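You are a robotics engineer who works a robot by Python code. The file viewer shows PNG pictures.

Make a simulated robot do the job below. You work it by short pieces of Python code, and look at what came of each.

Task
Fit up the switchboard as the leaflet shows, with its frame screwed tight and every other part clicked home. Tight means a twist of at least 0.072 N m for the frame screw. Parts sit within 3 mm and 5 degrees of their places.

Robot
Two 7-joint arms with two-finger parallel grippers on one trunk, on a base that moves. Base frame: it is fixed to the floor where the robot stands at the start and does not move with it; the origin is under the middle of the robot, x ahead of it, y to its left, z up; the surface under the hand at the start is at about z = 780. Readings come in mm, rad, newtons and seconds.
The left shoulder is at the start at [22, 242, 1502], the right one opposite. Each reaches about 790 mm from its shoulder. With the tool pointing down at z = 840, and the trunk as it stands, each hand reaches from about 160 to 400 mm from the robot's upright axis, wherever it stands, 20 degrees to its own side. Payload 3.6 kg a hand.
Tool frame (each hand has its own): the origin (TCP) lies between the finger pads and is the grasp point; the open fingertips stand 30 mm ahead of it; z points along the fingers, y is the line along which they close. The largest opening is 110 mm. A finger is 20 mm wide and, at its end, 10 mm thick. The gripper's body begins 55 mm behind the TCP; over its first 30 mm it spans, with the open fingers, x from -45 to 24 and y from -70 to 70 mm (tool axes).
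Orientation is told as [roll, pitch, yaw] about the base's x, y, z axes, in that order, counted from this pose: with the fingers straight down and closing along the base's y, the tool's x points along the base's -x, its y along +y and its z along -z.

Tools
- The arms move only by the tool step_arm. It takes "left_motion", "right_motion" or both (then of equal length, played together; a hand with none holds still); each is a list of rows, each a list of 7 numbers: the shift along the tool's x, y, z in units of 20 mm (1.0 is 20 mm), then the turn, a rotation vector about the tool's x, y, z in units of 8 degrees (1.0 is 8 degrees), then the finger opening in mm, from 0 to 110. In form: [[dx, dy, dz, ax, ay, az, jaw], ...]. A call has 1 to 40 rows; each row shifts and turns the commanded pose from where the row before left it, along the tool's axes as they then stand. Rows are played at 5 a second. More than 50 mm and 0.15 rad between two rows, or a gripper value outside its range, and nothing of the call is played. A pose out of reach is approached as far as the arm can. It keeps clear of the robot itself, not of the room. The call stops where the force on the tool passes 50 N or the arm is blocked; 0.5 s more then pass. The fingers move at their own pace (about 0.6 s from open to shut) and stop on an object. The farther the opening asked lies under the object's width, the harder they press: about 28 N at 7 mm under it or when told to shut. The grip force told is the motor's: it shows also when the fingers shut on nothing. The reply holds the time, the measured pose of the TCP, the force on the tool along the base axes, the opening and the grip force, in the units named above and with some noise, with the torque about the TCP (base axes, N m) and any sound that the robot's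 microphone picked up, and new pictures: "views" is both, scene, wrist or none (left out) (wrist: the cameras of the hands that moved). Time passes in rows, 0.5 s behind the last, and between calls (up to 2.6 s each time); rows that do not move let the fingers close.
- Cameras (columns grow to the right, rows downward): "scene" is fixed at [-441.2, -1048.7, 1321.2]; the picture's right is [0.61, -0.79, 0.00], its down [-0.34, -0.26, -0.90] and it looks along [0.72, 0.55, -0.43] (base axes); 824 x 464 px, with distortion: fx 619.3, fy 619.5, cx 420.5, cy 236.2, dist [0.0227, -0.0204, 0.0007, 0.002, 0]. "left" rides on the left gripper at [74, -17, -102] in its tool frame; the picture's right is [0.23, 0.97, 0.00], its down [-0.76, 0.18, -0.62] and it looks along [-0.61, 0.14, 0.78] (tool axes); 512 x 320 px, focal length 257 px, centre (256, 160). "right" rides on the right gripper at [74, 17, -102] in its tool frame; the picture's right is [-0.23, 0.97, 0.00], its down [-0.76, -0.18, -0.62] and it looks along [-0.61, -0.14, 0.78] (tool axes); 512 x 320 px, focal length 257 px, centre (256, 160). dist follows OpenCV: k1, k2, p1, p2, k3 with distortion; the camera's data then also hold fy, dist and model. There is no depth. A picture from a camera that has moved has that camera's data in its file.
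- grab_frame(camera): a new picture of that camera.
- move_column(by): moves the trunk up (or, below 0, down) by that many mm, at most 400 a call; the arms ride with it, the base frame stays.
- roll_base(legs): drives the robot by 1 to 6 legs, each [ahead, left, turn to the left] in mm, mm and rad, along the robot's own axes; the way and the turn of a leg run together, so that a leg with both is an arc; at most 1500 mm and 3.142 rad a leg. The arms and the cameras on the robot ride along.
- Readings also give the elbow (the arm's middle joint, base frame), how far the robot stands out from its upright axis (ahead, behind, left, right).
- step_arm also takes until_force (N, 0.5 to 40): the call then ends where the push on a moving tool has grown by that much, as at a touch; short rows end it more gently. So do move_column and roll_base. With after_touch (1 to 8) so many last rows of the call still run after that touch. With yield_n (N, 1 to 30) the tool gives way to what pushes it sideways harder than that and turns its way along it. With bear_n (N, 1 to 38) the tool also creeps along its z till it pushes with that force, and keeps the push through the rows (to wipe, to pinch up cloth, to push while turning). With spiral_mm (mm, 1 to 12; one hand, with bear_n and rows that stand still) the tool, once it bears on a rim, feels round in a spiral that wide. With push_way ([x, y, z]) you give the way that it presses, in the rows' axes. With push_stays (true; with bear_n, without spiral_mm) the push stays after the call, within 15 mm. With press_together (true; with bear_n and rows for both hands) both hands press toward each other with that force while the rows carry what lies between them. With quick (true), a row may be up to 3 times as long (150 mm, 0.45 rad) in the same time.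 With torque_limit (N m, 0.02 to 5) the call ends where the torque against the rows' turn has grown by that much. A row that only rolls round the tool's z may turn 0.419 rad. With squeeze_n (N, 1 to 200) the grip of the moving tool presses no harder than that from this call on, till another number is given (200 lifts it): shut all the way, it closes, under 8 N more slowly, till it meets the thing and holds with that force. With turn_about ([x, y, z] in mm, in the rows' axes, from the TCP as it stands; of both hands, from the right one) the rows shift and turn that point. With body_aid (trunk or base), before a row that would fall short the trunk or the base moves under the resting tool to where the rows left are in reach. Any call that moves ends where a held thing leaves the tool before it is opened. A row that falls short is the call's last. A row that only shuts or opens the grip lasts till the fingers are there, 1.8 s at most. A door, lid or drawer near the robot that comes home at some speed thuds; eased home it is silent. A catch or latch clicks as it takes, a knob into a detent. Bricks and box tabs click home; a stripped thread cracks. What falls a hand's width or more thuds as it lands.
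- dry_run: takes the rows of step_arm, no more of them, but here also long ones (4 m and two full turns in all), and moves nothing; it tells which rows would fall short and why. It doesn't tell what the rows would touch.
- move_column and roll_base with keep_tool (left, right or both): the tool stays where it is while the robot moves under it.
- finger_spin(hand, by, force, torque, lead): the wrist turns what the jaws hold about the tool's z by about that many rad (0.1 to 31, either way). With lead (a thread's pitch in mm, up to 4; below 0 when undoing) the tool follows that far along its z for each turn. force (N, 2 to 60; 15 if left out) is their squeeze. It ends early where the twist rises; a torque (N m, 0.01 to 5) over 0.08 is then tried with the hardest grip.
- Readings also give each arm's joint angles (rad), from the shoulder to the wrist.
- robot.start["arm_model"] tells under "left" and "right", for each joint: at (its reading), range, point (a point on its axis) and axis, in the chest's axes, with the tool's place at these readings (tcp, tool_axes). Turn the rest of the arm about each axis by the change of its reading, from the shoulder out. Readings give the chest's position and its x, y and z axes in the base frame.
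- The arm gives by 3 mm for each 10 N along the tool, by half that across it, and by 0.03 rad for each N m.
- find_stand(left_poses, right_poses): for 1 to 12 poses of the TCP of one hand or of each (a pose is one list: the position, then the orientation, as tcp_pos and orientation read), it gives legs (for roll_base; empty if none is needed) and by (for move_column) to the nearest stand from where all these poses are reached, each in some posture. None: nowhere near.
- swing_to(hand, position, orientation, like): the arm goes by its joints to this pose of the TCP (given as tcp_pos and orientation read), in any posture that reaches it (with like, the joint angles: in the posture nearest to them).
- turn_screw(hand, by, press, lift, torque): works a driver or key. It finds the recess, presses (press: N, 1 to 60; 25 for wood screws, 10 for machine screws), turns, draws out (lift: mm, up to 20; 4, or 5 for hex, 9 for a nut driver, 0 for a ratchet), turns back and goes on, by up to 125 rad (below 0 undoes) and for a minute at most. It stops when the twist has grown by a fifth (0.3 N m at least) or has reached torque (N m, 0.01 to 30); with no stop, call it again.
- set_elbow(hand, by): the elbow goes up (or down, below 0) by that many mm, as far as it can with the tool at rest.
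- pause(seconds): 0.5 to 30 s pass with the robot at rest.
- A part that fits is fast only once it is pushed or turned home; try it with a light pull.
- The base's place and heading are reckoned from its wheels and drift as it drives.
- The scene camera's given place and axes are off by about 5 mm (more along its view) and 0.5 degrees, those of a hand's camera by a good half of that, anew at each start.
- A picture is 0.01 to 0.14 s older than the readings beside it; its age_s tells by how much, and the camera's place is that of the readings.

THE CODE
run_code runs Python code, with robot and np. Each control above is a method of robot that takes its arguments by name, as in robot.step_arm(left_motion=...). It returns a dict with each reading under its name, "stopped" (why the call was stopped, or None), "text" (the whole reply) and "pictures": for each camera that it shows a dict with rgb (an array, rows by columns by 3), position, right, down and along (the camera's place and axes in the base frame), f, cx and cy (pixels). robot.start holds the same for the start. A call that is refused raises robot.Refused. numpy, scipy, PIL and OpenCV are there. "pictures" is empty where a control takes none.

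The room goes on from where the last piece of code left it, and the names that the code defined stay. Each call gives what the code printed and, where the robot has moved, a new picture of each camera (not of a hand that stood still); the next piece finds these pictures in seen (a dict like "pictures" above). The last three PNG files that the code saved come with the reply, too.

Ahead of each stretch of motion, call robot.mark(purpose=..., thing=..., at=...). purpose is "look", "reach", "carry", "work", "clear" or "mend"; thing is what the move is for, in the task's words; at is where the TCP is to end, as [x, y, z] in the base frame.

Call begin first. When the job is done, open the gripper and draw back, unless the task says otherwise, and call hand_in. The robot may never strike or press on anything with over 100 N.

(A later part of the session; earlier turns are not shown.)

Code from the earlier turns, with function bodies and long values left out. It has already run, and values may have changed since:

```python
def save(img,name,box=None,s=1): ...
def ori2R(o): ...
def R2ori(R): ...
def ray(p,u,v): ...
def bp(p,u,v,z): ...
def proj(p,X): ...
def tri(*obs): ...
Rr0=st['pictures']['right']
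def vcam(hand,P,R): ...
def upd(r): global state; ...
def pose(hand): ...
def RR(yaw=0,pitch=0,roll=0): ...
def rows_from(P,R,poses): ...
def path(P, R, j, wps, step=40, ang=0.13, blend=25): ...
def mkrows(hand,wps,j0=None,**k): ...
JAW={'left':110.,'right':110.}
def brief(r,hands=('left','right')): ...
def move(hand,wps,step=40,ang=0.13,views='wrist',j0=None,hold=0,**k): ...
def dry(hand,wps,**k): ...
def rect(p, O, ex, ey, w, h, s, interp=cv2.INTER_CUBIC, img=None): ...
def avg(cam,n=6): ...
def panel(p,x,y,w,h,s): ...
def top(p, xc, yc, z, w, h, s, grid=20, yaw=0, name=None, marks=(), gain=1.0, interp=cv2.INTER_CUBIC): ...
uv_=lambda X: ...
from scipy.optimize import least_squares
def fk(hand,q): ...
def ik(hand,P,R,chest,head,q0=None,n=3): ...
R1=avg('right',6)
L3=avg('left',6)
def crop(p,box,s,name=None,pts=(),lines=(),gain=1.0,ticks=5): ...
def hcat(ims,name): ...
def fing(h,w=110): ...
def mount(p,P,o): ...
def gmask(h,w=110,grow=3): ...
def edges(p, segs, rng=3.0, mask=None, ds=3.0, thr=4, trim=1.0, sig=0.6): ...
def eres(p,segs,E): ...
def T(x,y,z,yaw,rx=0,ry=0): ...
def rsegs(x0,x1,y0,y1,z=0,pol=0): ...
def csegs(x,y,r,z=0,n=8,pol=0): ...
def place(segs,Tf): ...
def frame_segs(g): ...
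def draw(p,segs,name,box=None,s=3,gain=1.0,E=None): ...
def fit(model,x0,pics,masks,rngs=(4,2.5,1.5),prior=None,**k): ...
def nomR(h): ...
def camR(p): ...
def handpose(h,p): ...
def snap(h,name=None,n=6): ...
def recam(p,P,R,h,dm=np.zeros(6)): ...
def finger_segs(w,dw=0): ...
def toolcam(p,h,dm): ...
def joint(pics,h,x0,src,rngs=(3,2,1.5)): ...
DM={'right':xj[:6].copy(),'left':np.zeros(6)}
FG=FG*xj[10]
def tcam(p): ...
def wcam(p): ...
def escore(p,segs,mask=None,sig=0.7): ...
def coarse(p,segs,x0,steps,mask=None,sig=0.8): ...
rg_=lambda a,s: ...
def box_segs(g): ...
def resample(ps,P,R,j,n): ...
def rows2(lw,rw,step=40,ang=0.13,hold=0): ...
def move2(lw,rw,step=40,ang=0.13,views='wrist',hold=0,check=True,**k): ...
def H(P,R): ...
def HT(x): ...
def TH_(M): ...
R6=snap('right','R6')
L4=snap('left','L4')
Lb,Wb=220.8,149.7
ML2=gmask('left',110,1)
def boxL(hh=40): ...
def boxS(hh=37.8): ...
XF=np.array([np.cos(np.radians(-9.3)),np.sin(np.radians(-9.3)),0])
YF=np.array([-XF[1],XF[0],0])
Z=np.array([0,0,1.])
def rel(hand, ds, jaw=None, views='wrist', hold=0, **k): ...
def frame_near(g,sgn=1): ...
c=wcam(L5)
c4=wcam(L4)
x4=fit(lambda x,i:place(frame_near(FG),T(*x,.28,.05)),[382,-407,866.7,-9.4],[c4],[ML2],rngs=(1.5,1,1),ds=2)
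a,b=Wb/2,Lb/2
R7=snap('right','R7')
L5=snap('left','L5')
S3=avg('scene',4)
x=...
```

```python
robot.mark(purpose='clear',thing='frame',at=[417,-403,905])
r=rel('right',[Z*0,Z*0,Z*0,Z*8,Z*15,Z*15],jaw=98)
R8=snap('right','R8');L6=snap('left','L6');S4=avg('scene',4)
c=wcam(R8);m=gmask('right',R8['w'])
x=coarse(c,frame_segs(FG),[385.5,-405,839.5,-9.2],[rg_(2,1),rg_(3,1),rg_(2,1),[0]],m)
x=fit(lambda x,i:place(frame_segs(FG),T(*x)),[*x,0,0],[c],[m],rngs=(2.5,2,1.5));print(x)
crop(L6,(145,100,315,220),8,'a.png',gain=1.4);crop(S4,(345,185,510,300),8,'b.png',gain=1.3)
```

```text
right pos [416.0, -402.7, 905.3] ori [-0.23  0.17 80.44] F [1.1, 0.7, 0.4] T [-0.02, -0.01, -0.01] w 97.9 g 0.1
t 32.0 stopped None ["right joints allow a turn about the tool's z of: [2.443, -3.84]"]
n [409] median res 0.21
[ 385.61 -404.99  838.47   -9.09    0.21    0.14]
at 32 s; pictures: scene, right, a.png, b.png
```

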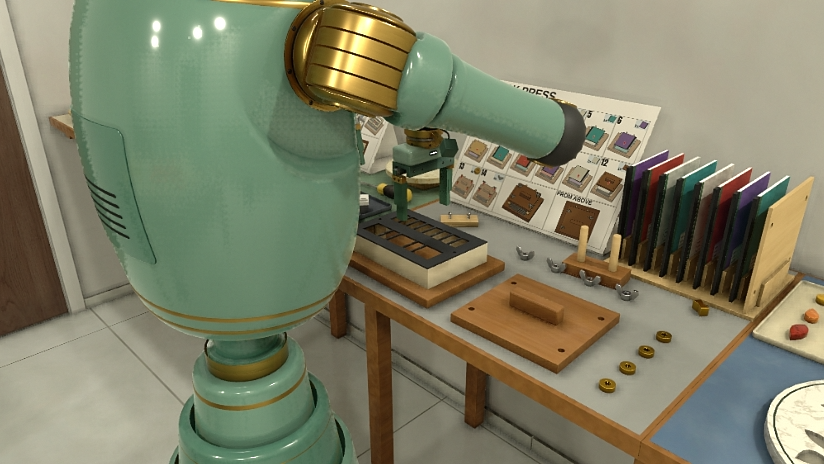

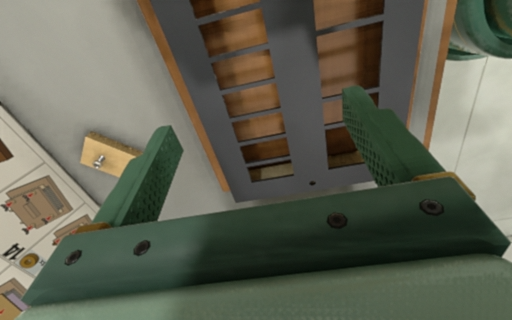

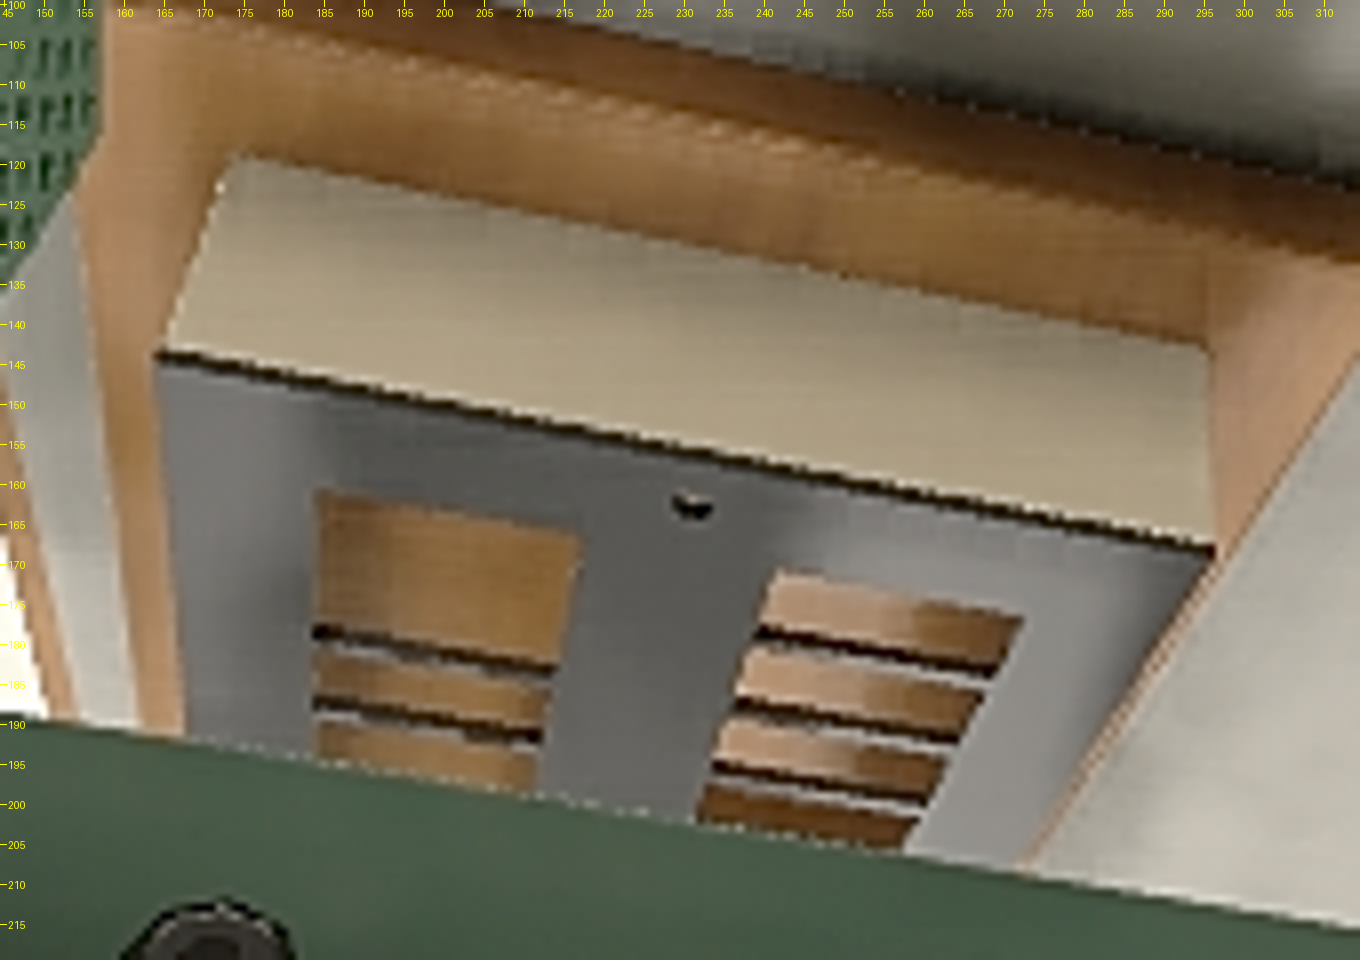

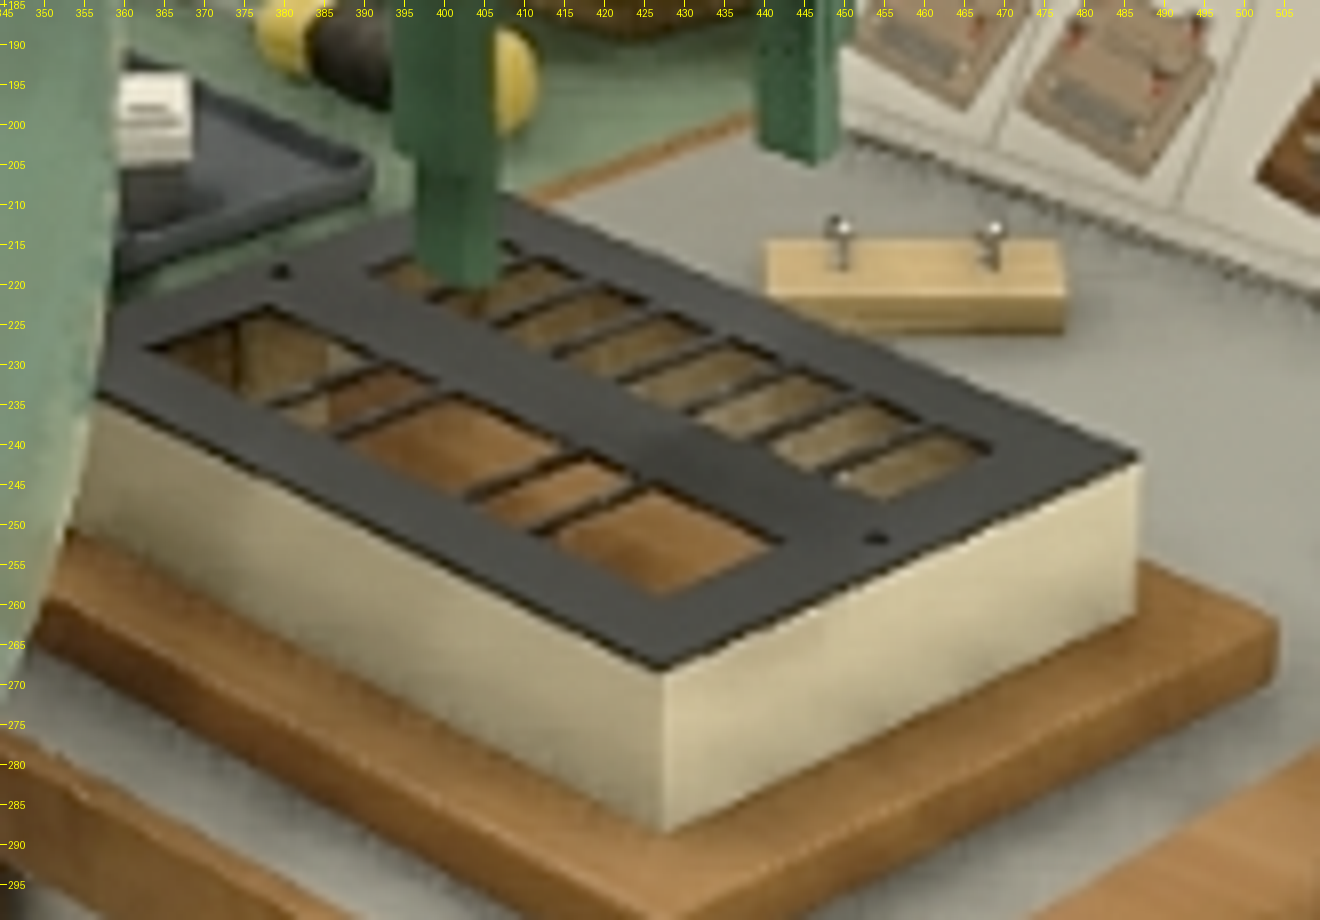

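```python
FR=np.array([385.6,-405,838.5,-9.1])
hcat([crop(R1,(435,95,512,165),9),crop(R8,(75,120,145,190),9)],'a.png')
hcat([crop(R6,(65,135,135,205),9),crop(Rr0,(170,170,230,230),10)],'b.png')
crop(S4,(435,205,485,232),24,'c.png')
```

```text
at 32 s; pictures: a.png, b.png, c.png
```

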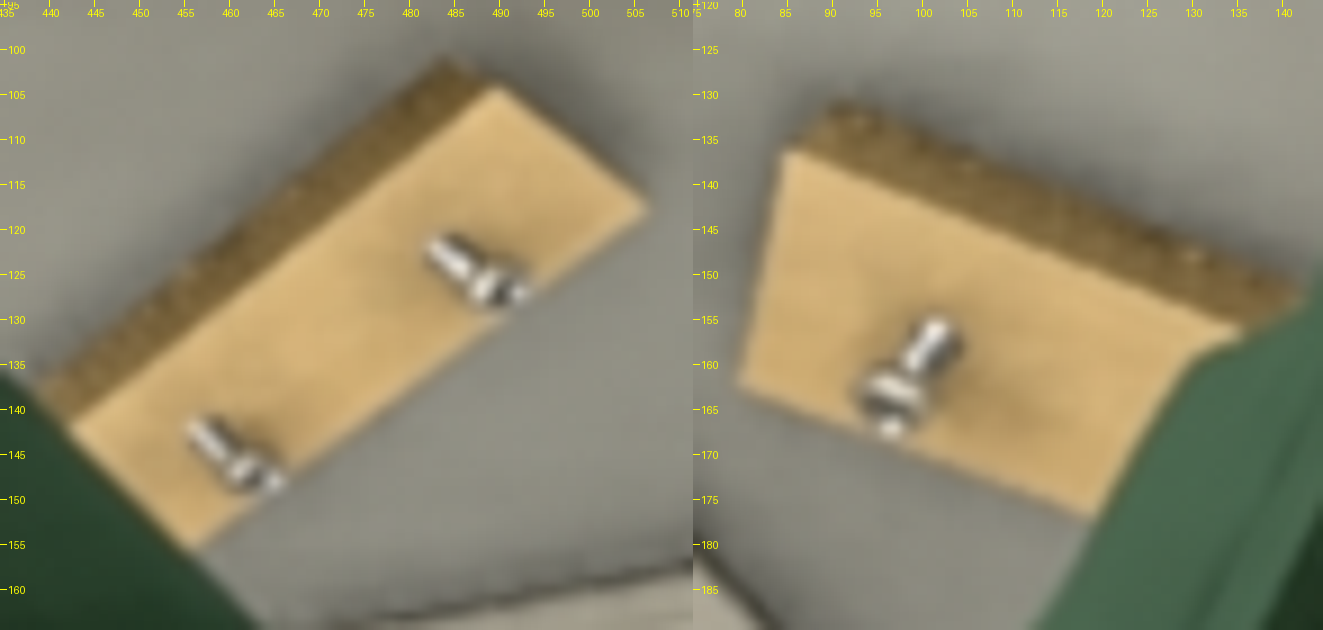

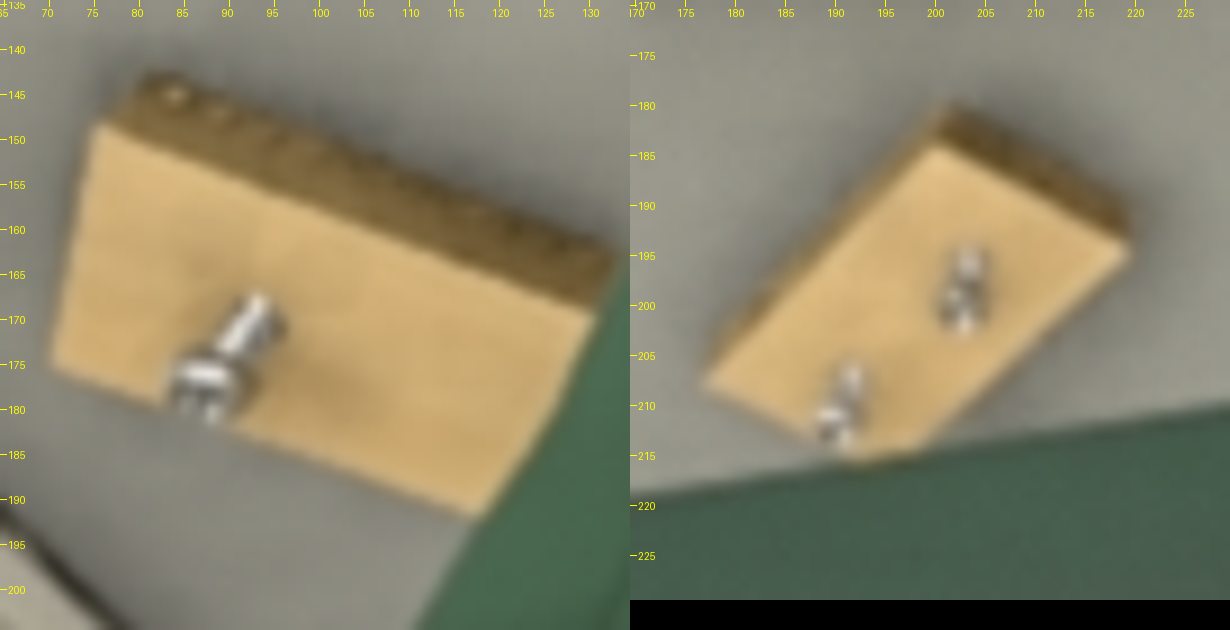

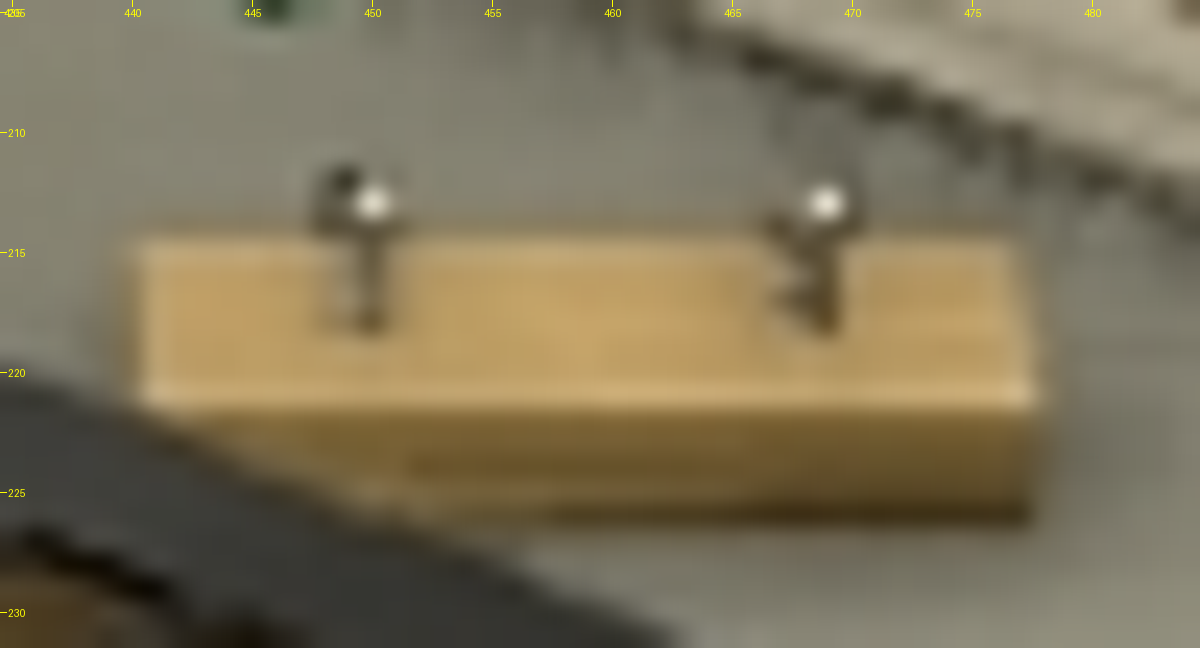

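```python
c1,c6,c8,c0=wcam(R1),wcam(R6),wcam(R8),wcam(Rr0)
print('head far',tri((c1,463,147.3),(c8,96.5,164),(c6,87.3,177.8),(c0,190,212)))
print('foot far',tri((c1,457.3,142.7),(c8,101.7,157.3),(c6,93.7,169.8),(c0,191.7,207.3)))
print('head near',tri((c1,490.3,126.6),(c0,202.9,200.5)))
print('foot near',tri((c1,483.7,122.2),(c0,203.3,195.7)))
print('block corner',tri((c1,442,142),(c8,84.8,136.2),(c6,75.3,148),(c0,176.5,207.7)),tri((c1,456,156),(c8,79.5,162),(c6,70,175)))
L3.update(hand='left',tcp=(np.array([440.1,-107.7,1031.5]),None),w=110)
crop(L3,(180,130,320,180),11,'a.png',gain=1.2)
top(wcam(L3),600,-130,794,240,120,6,name='b.png')
top(wcam(L4),580,-160,794,160,120,6,name='c.png')
```

```text
head far (array([ 600.18, -382.32,  806.98]), [1.2, 1.0, 1.2, 1.9])
foot far (array([ 601.14, -382.11,  794.63]), [1.8, 1.0, 1.7, 2.6])
head near (array([ 579.14, -350.91,  805.69]), [1.5, 1.5])
foot near (array([ 578.65, -351.96,  794.53]), [1.7, 1.7])
block corner (array([ 592.3 , -407.99,  797.66]), [4.5, 1.8, 1.6, 3.1]) (array([ 622.69, -386.82,  798.18]), [0.2, 0.3, 0.3])
at 32 s; pictures: a.png, b.png, c.png
```

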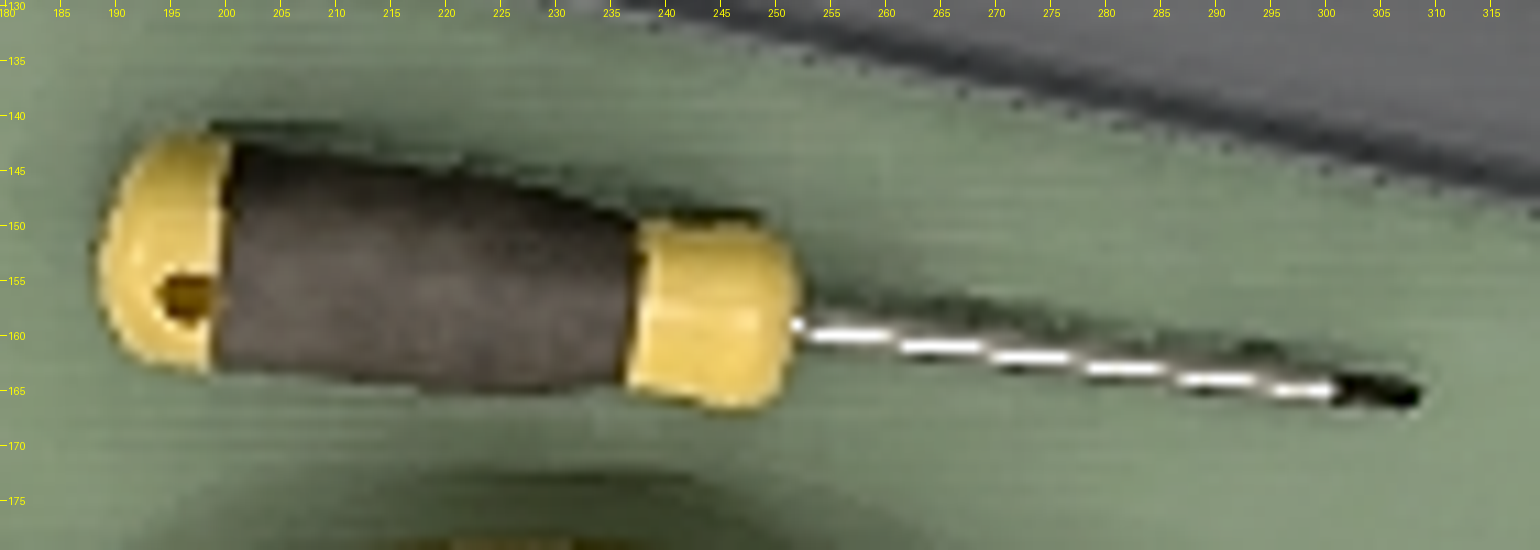

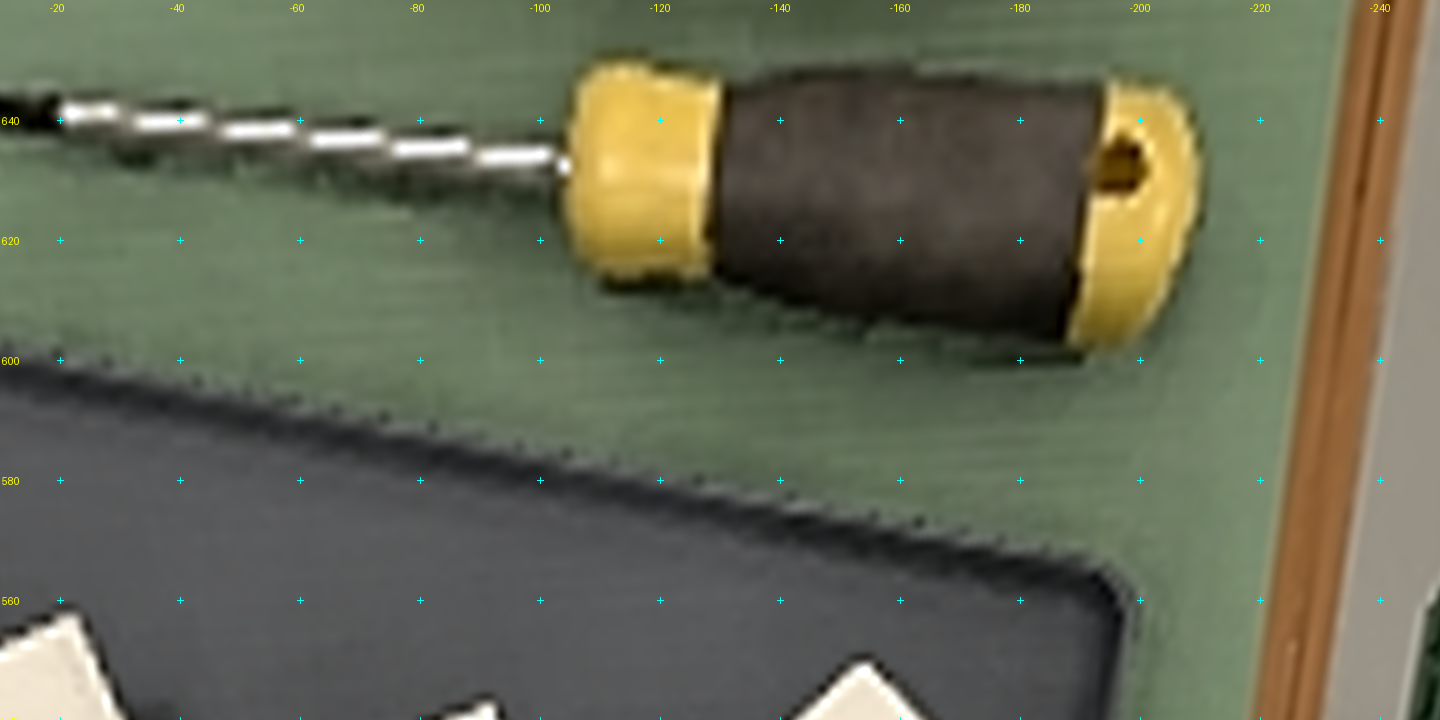

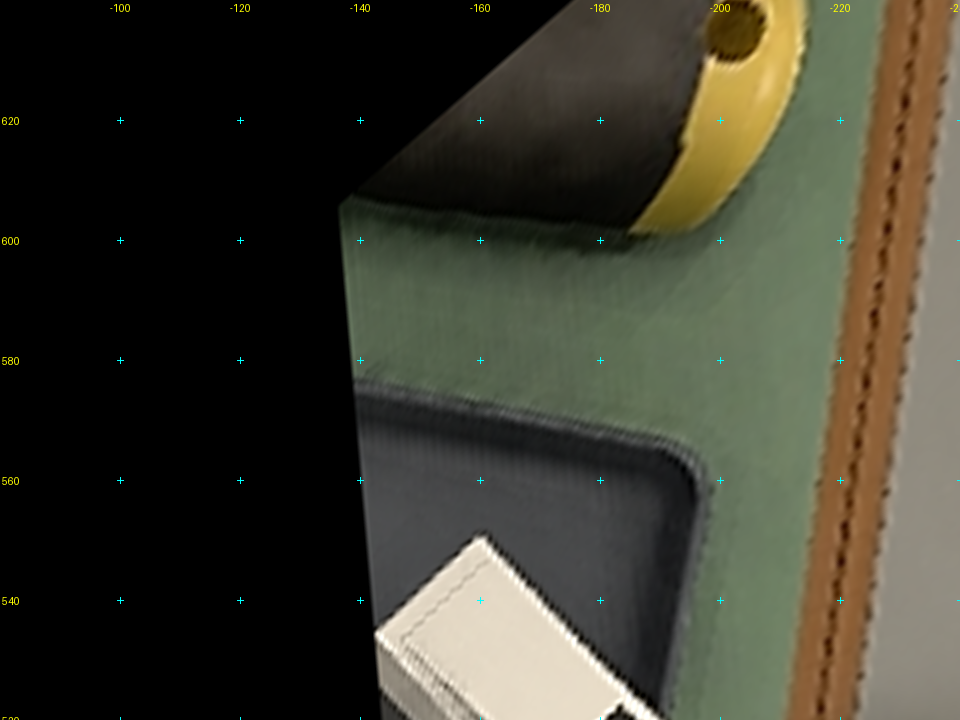

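```python
print('book leaflet foot',bp(c1,480,163.5,780),bp(c1,510,158,780),bp(c8,77,182,780))
robot.mark(purpose='reach',thing='frame screw',at=[579,-351,833])
r=move2([((535,-295,905),RR(-70,-3),45),((579,-351,852),RR(-60),22,25)],[((400,-520,925),RR(80,-8),None),((372,-680,925),RR(80,-18),None)],hold=1)
L7=snap('left','L7');R9=snap('right','R9')
crop(L7,(180,30,340,170),8,'a.png',gain=1.2)
```

```text
book leaflet foot [ 675.26 -338.76  780.  ] [ 681.   -295.77  780.  ] [ 670.52 -357.07  780.  ]
left pos [580.3, -352.3, 852.1] ori [ -0.17   0.11 -60.1 ] F [0.6, -0.4, -0.6] T [-0.01, 0.02, 0.01] w 22.0 g 0.1
right pos [372.0, -680.2, 927.2] ori [  0.   -17.7   80.21] F [0.7, 0.8, 0.1] T [0.02, 0.0, -0.04] w 97.9 g 0.1
t 34.4 stopped None ["left joints allow a turn about the tool's z of: [3.665, -2.618]", "right joints allow a turn about the tool's z of: [3.316, -2.618]"]
at 34 s; pictures: scene, right, left, a.png
```

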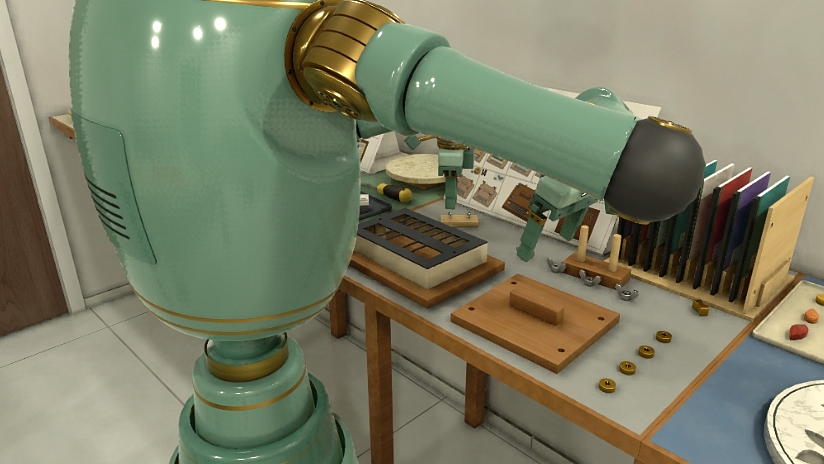

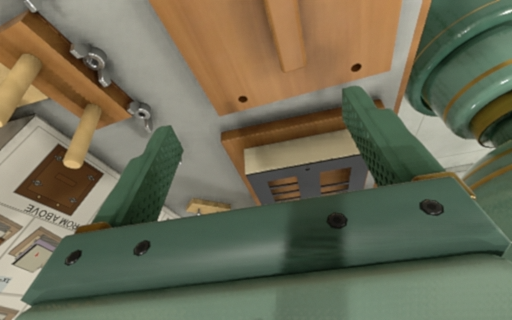

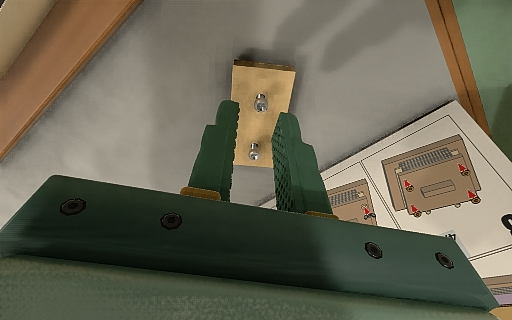

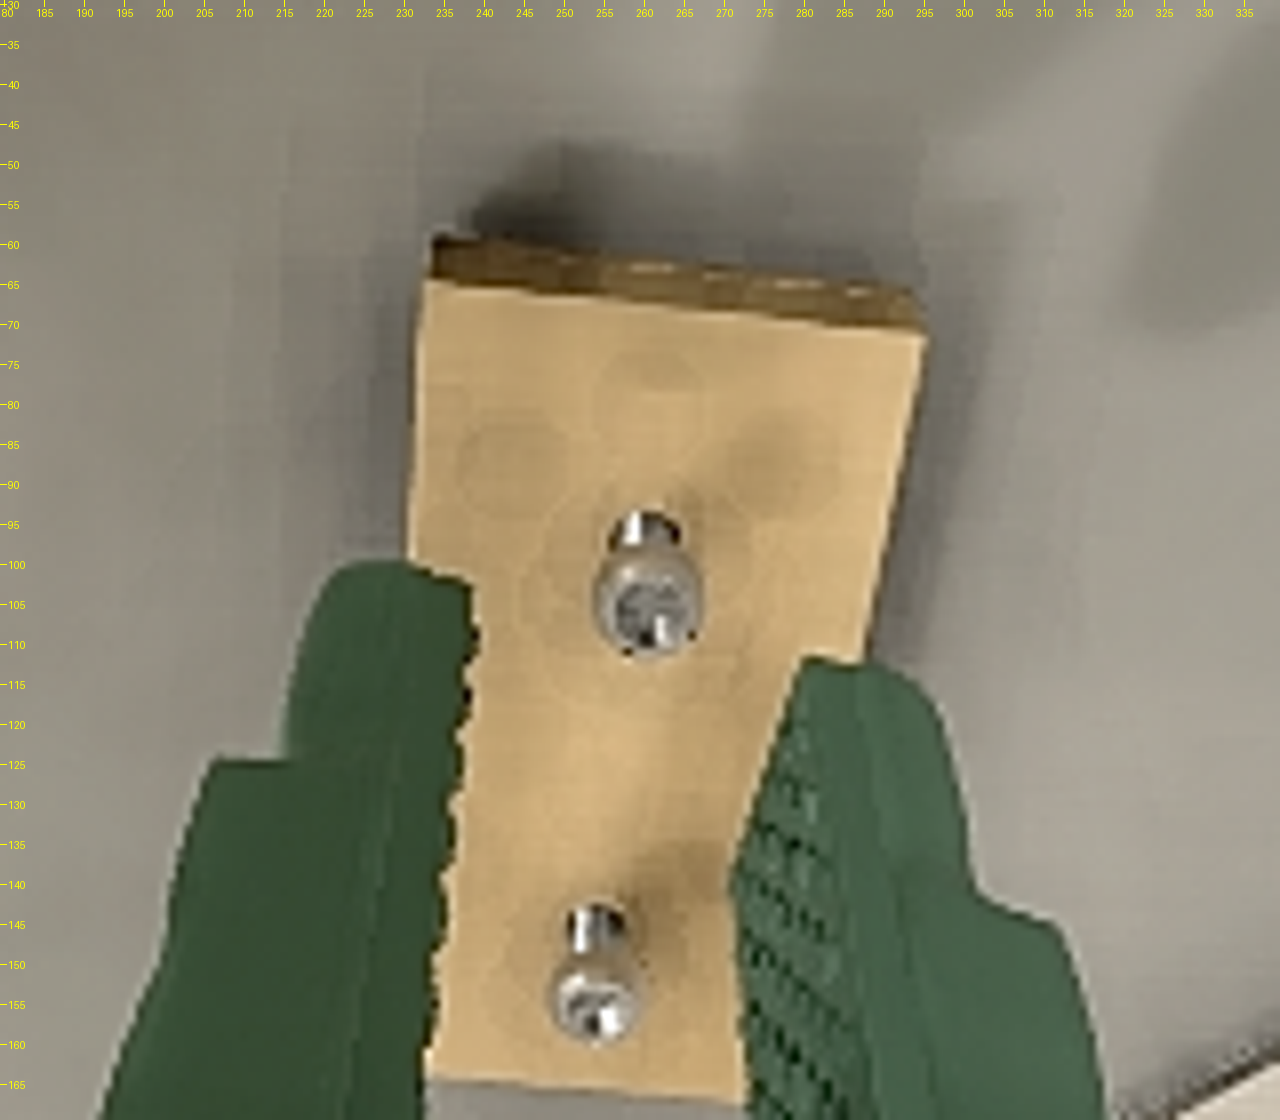

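```python
pics=[L3,L4,L7];dm=np.zeros(7)
for rg in(3,2,1.5):
    Fs=[edges(toolcam(p,'left',dm[:6]),finger_segs(p['w'],dm[6]),rg,None,ds=1.5,trim=.5) for p in pics]
    f=lambda d:np.concatenate([eres(toolcam(p,'left',d[:6]),finger_segs(p['w'],d[6]),F)*.5 for p,F in zip(pics,Fs)]+[d[:3]/2,d[3:6]/.3,[d[6]/1.]])
    s=least_squares(f,dm,loss='soft_l1');dm=s.x
print(dm,[len(F) for F in Fs],np.median(abs(s.fun)))
DM['left']=dm[:6].copy()
c=wcam(L7);cL3=wcam(L3)
blk=[bp(c,*q,795) for q in[(232.6,64.4),(295.3,71.3),(233,164),(273,166.8)]];print(np.array(blk),np.linalg.norm(blk[0]-blk[1]),np.linalg.norm(blk[0]-blk[2]))
print('near head',tri((c,260.6,105.5),(c1,490.3,126.6)),'far',tri((c,254,154.7),(c8,96.5,164),(c6,87.3,177.8)))
for z in(803,805,807,809): print(z,bp(c,260.6,105.3,z),bp(c,254,154.5,z))
for z in(791,793,795,797): print(z,bp(c,260.1,97.5,z),bp(c,254,145.8,z))
hcat([draw(tcam(L7),finger_segs(L7['w'],dm[6]),None,(210,85,310,175),8),draw(tcam(L3),finger_segs(110,dm[6]),None,(125,70,175,160),8)],'a.png')
```

```text
[-2.89 -2.67  3.77 -0.5   0.09 -1.05 -0.57] [82, 82, 76] 0.19409252060127832
[[ 554.2  -345.83  795.  ]
 [ 584.26 -322.56  795.  ]
 [ 604.76 -403.78  795.  ]
 [ 629.45 -384.12  795.  ]] 38.0160567538953 76.91283664431968
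near head (array([ 581.04, -349.88,  803.03]), [1.1, 1.1]) far (array([ 604.28, -380.17,  803.18]), [1.6, 1.0, 0.8])
803 [ 582.03 -350.46  803.  ] [ 605.91 -381.29  803.  ]
805 [ 581.3  -349.78  805.  ] [ 604.85 -380.19  805.  ]
807 [ 580.56 -349.1   807.  ] [ 603.79 -379.09  807.  ]
809 [ 579.82 -348.42  809.  ] [ 602.73 -378.    809.  ]
791 [ 582.22 -350.75  791.  ] [ 606.51 -381.89  791.  ]
793 [ 581.54 -350.12  793.  ] [ 605.53 -380.87  793.  ]
795 [ 580.85 -349.48  795.  ] [ 604.54 -379.85  795.  ]
797 [ 580.17 -348.85  797.  ] [ 603.55 -378.82  797.  ]
at 34 s; pictures: a.png
```

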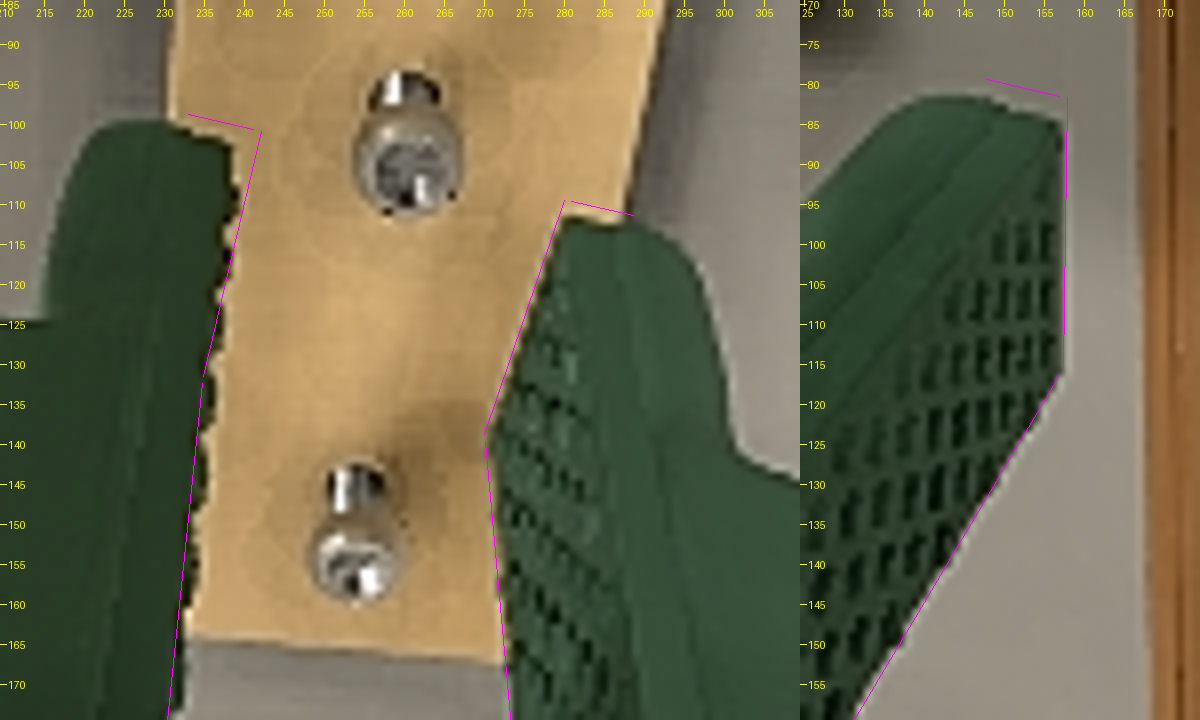

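```python
FO=[(110.1,-1,10,157.3,84.7),(110.1,-1,-10,157.2,116.3),(110.1,1,10,351,126.6),(110.1,1,-10,338.2,153.3),(22,-1,10,238.7,102.2),(22,1,10,279.7,111.4),(22,1,-10,270.7,139.5)]
def fres(dm,dw,hw):
    c=toolcam(L7,'left',dm)
    return np.concatenate([(proj(c,[(np.sign(x)*hw,s*(w+dw)/2,30)])[0]-[u,v])/.4 for w,s,x,u,v in FO])
s=least_squares(lambda d:np.r_[fres(d[:6],d[6],d[7]),d[:3]/2,d[3:6]/.3,(d[7]-10)/.5],np.r_[np.zeros(7),10]);print(s.x,s.fun[:14]*.4)
DM['left']=s.x[:6].copy();c=wcam(L7)
print('near head',tri((c,260.6,105.5),(c1,490.3,126.6)),'far',tri((c,254,154.7),(c8,96.5,164),(c6,87.3,177.8)))
for z in(803,805,807,809): print(z,bp(c,260.6,105.3,z),bp(c,254,154.5,z))
for z in(791,793,795,797): print(z,bp(c,260.1,97.5,z),bp(c,254,145.8,z))
# block from both left views
print(tri((c,295.3,71.3),(wcam(L3),61.5,134.5)))
crop(L3,(45,90,125,160),12,'a.png')
S5=avg('scene',8);crop(S5,(430,185,490,232),20,'b.png',gain=1.2)
```

```text
[-0.25  0.44  0.5   0.3   0.12 -0.15  1.72  9.8 ] [-0.16 -0.08  0.04  0.3   0.49  0.29 -0.69 -0.53  0.07  0.18  0.18 -0.08
  0.04 -0.13]
near head (array([ 581.38, -349.3 ,  802.29]), [0.8, 0.8]) far (array([ 604.15, -380.18,  803.2 ]), [1.5, 0.9, 0.8])
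803 [ 581.8  -349.45  803.  ] [ 605.61 -381.22  803.  ]
805 [ 581.1  -348.74  805.  ] [ 604.59 -380.1   805.  ]
807 [ 580.41 -348.04  807.  ] [ 603.58 -378.97  807.  ]
809 [ 579.71 -347.34  809.  ] [ 602.56 -377.85  809.  ]
791 [ 581.76 -349.74  791.  ] [ 605.95 -381.8   791.  ]
793 [ 581.11 -349.09  793.  ] [ 605.01 -380.75  793.  ]
795 [ 580.47 -348.43  795.  ] [ 604.06 -379.7   795.  ]
797 [ 579.82 -347.78  797.  ] [ 603.12 -378.65  797.  ]
(array([ 536.49, -308.93,  901.56]), [11.3, 11.3])
at 34 s; pictures: a.png, b.png
```

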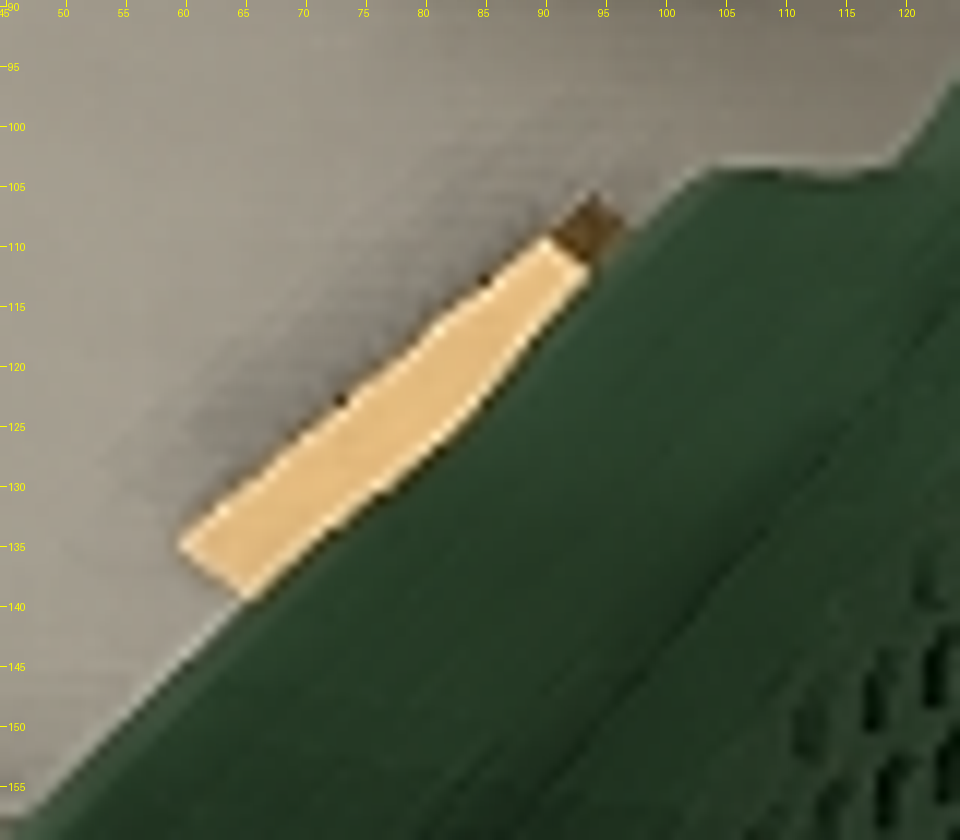

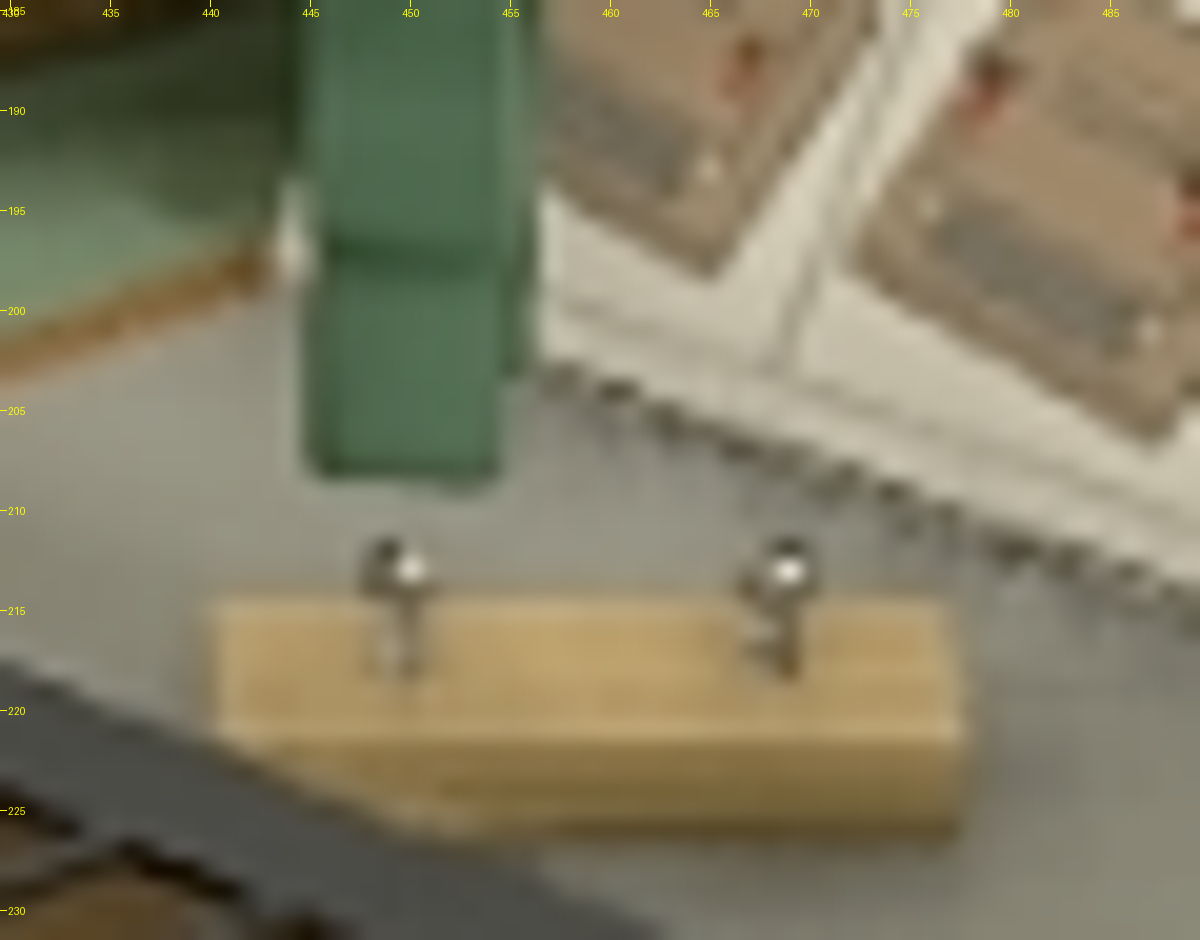

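```python
Rs=RR(-60)
r=move('left',[((581.2,-349.2,842),Rs,18,10),((581.2,-349.2,831.5),Rs,18,10)],until_force=4,views='none')
assert not r['stopped']
r=upd(robot.step_arm(left_motion=[[0,0,0,0,0,0,0]],squeeze_n=18,views='none'));JAW['left']=0;brief(r,('left',))
L8=snap('left','L8');S5=avg('scene',6)
hcat([crop(L8,(220,85,300,175),9,gain=1.3),crop(S5,(435,195,475,232),20,gain=1.2)],'a.png')
```

```text
left pos [579.6, -348.0, 832.0] ori [ -0.06   0.11 -60.1 ] F [0.6, -0.1, 0.4] T [0.02, -0.02, -0.03] w 17.9 g 0.1
t 36.1 stopped None ["left joints allow a turn about the tool's z of: [3.491, -2.793]"]
left pos [579.9, -347.9, 832.8] ori [  0.46  -0.17 -60.16] F [-0.1, -0.9, -0.1] T [0.0, 0.02, 0.01] w 7.6 g 20.3
t 36.9 stopped None ["left joints allow a turn about the tool's z of: [3.491, -2.793]"]
at 37 s; pictures: scene, left, a.png
```

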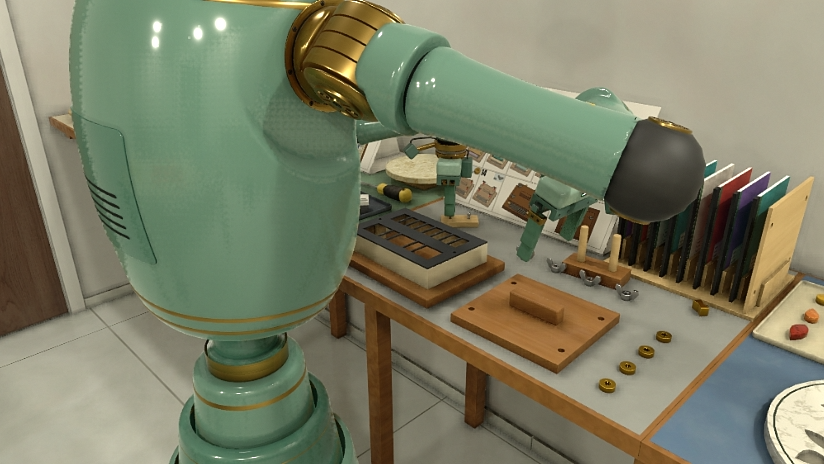

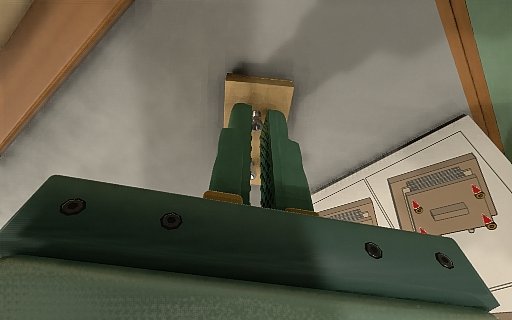

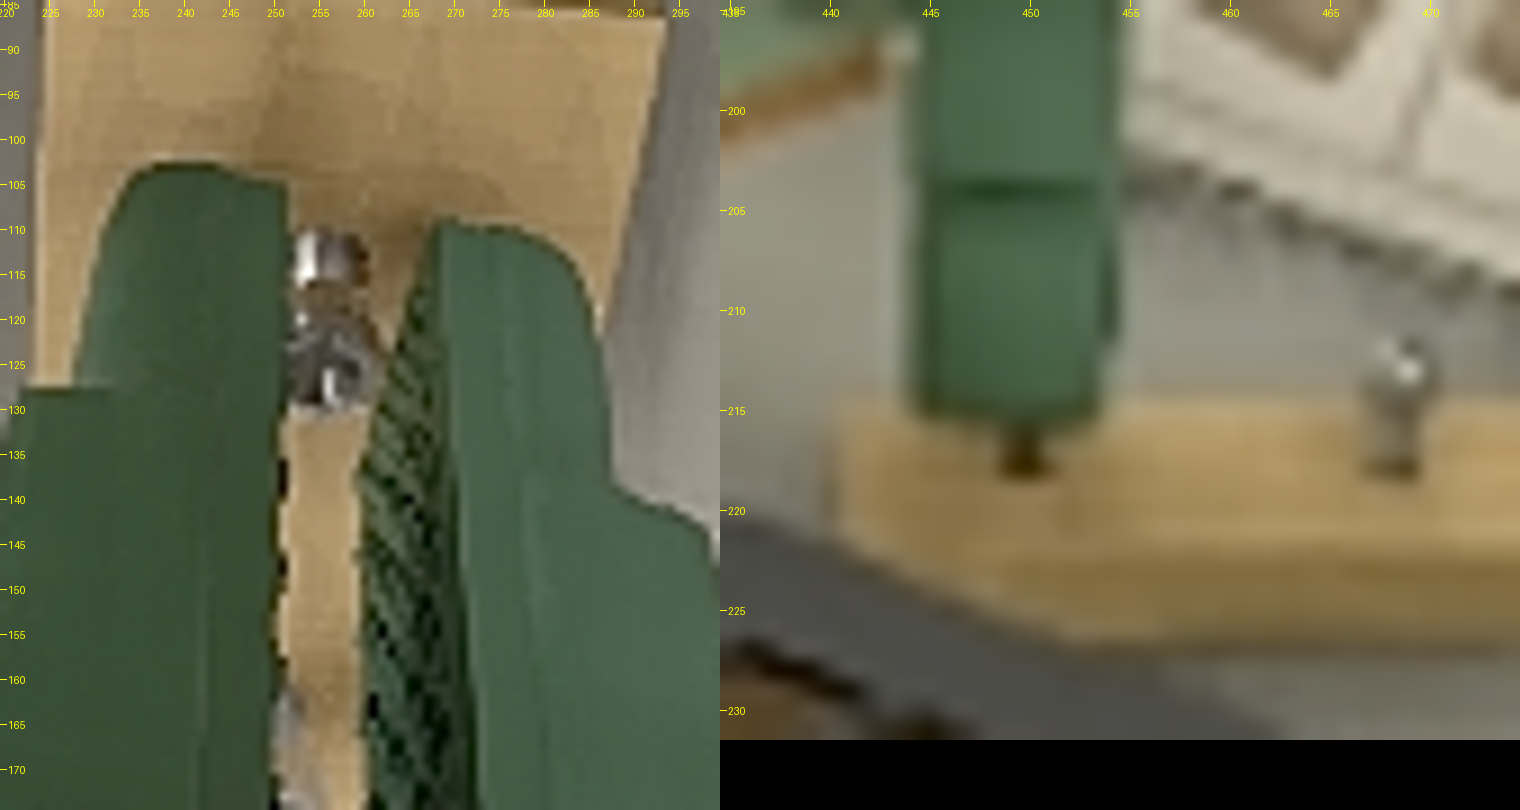

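```python
robot.mark(purpose='carry',thing='frame screw',at=[401.5,-305.7,884])
r=rel('left',[Z*4,Z*6,Z*8,Z*12],views='none')
L9=snap('left','L9');S5=avg('scene',8)
hcat([crop(L9,(220,70,300,160),9,gain=1.3),crop(S5,(435,190,475,230),20,gain=1.2)],'a.png')
```

```text
left pos [578.9, -347.8, 862.6] ori [  0.46  -0.29 -60.16] F [0.2, -0.1, 0.2] T [-0.02, -0.01, 0.02] w 7.4 g 20.5
t 38.0 stopped None ["left joints allow a turn about the tool's z of: [3.665, -2.618]"]
at 38 s; pictures: scene, left, a.png
```

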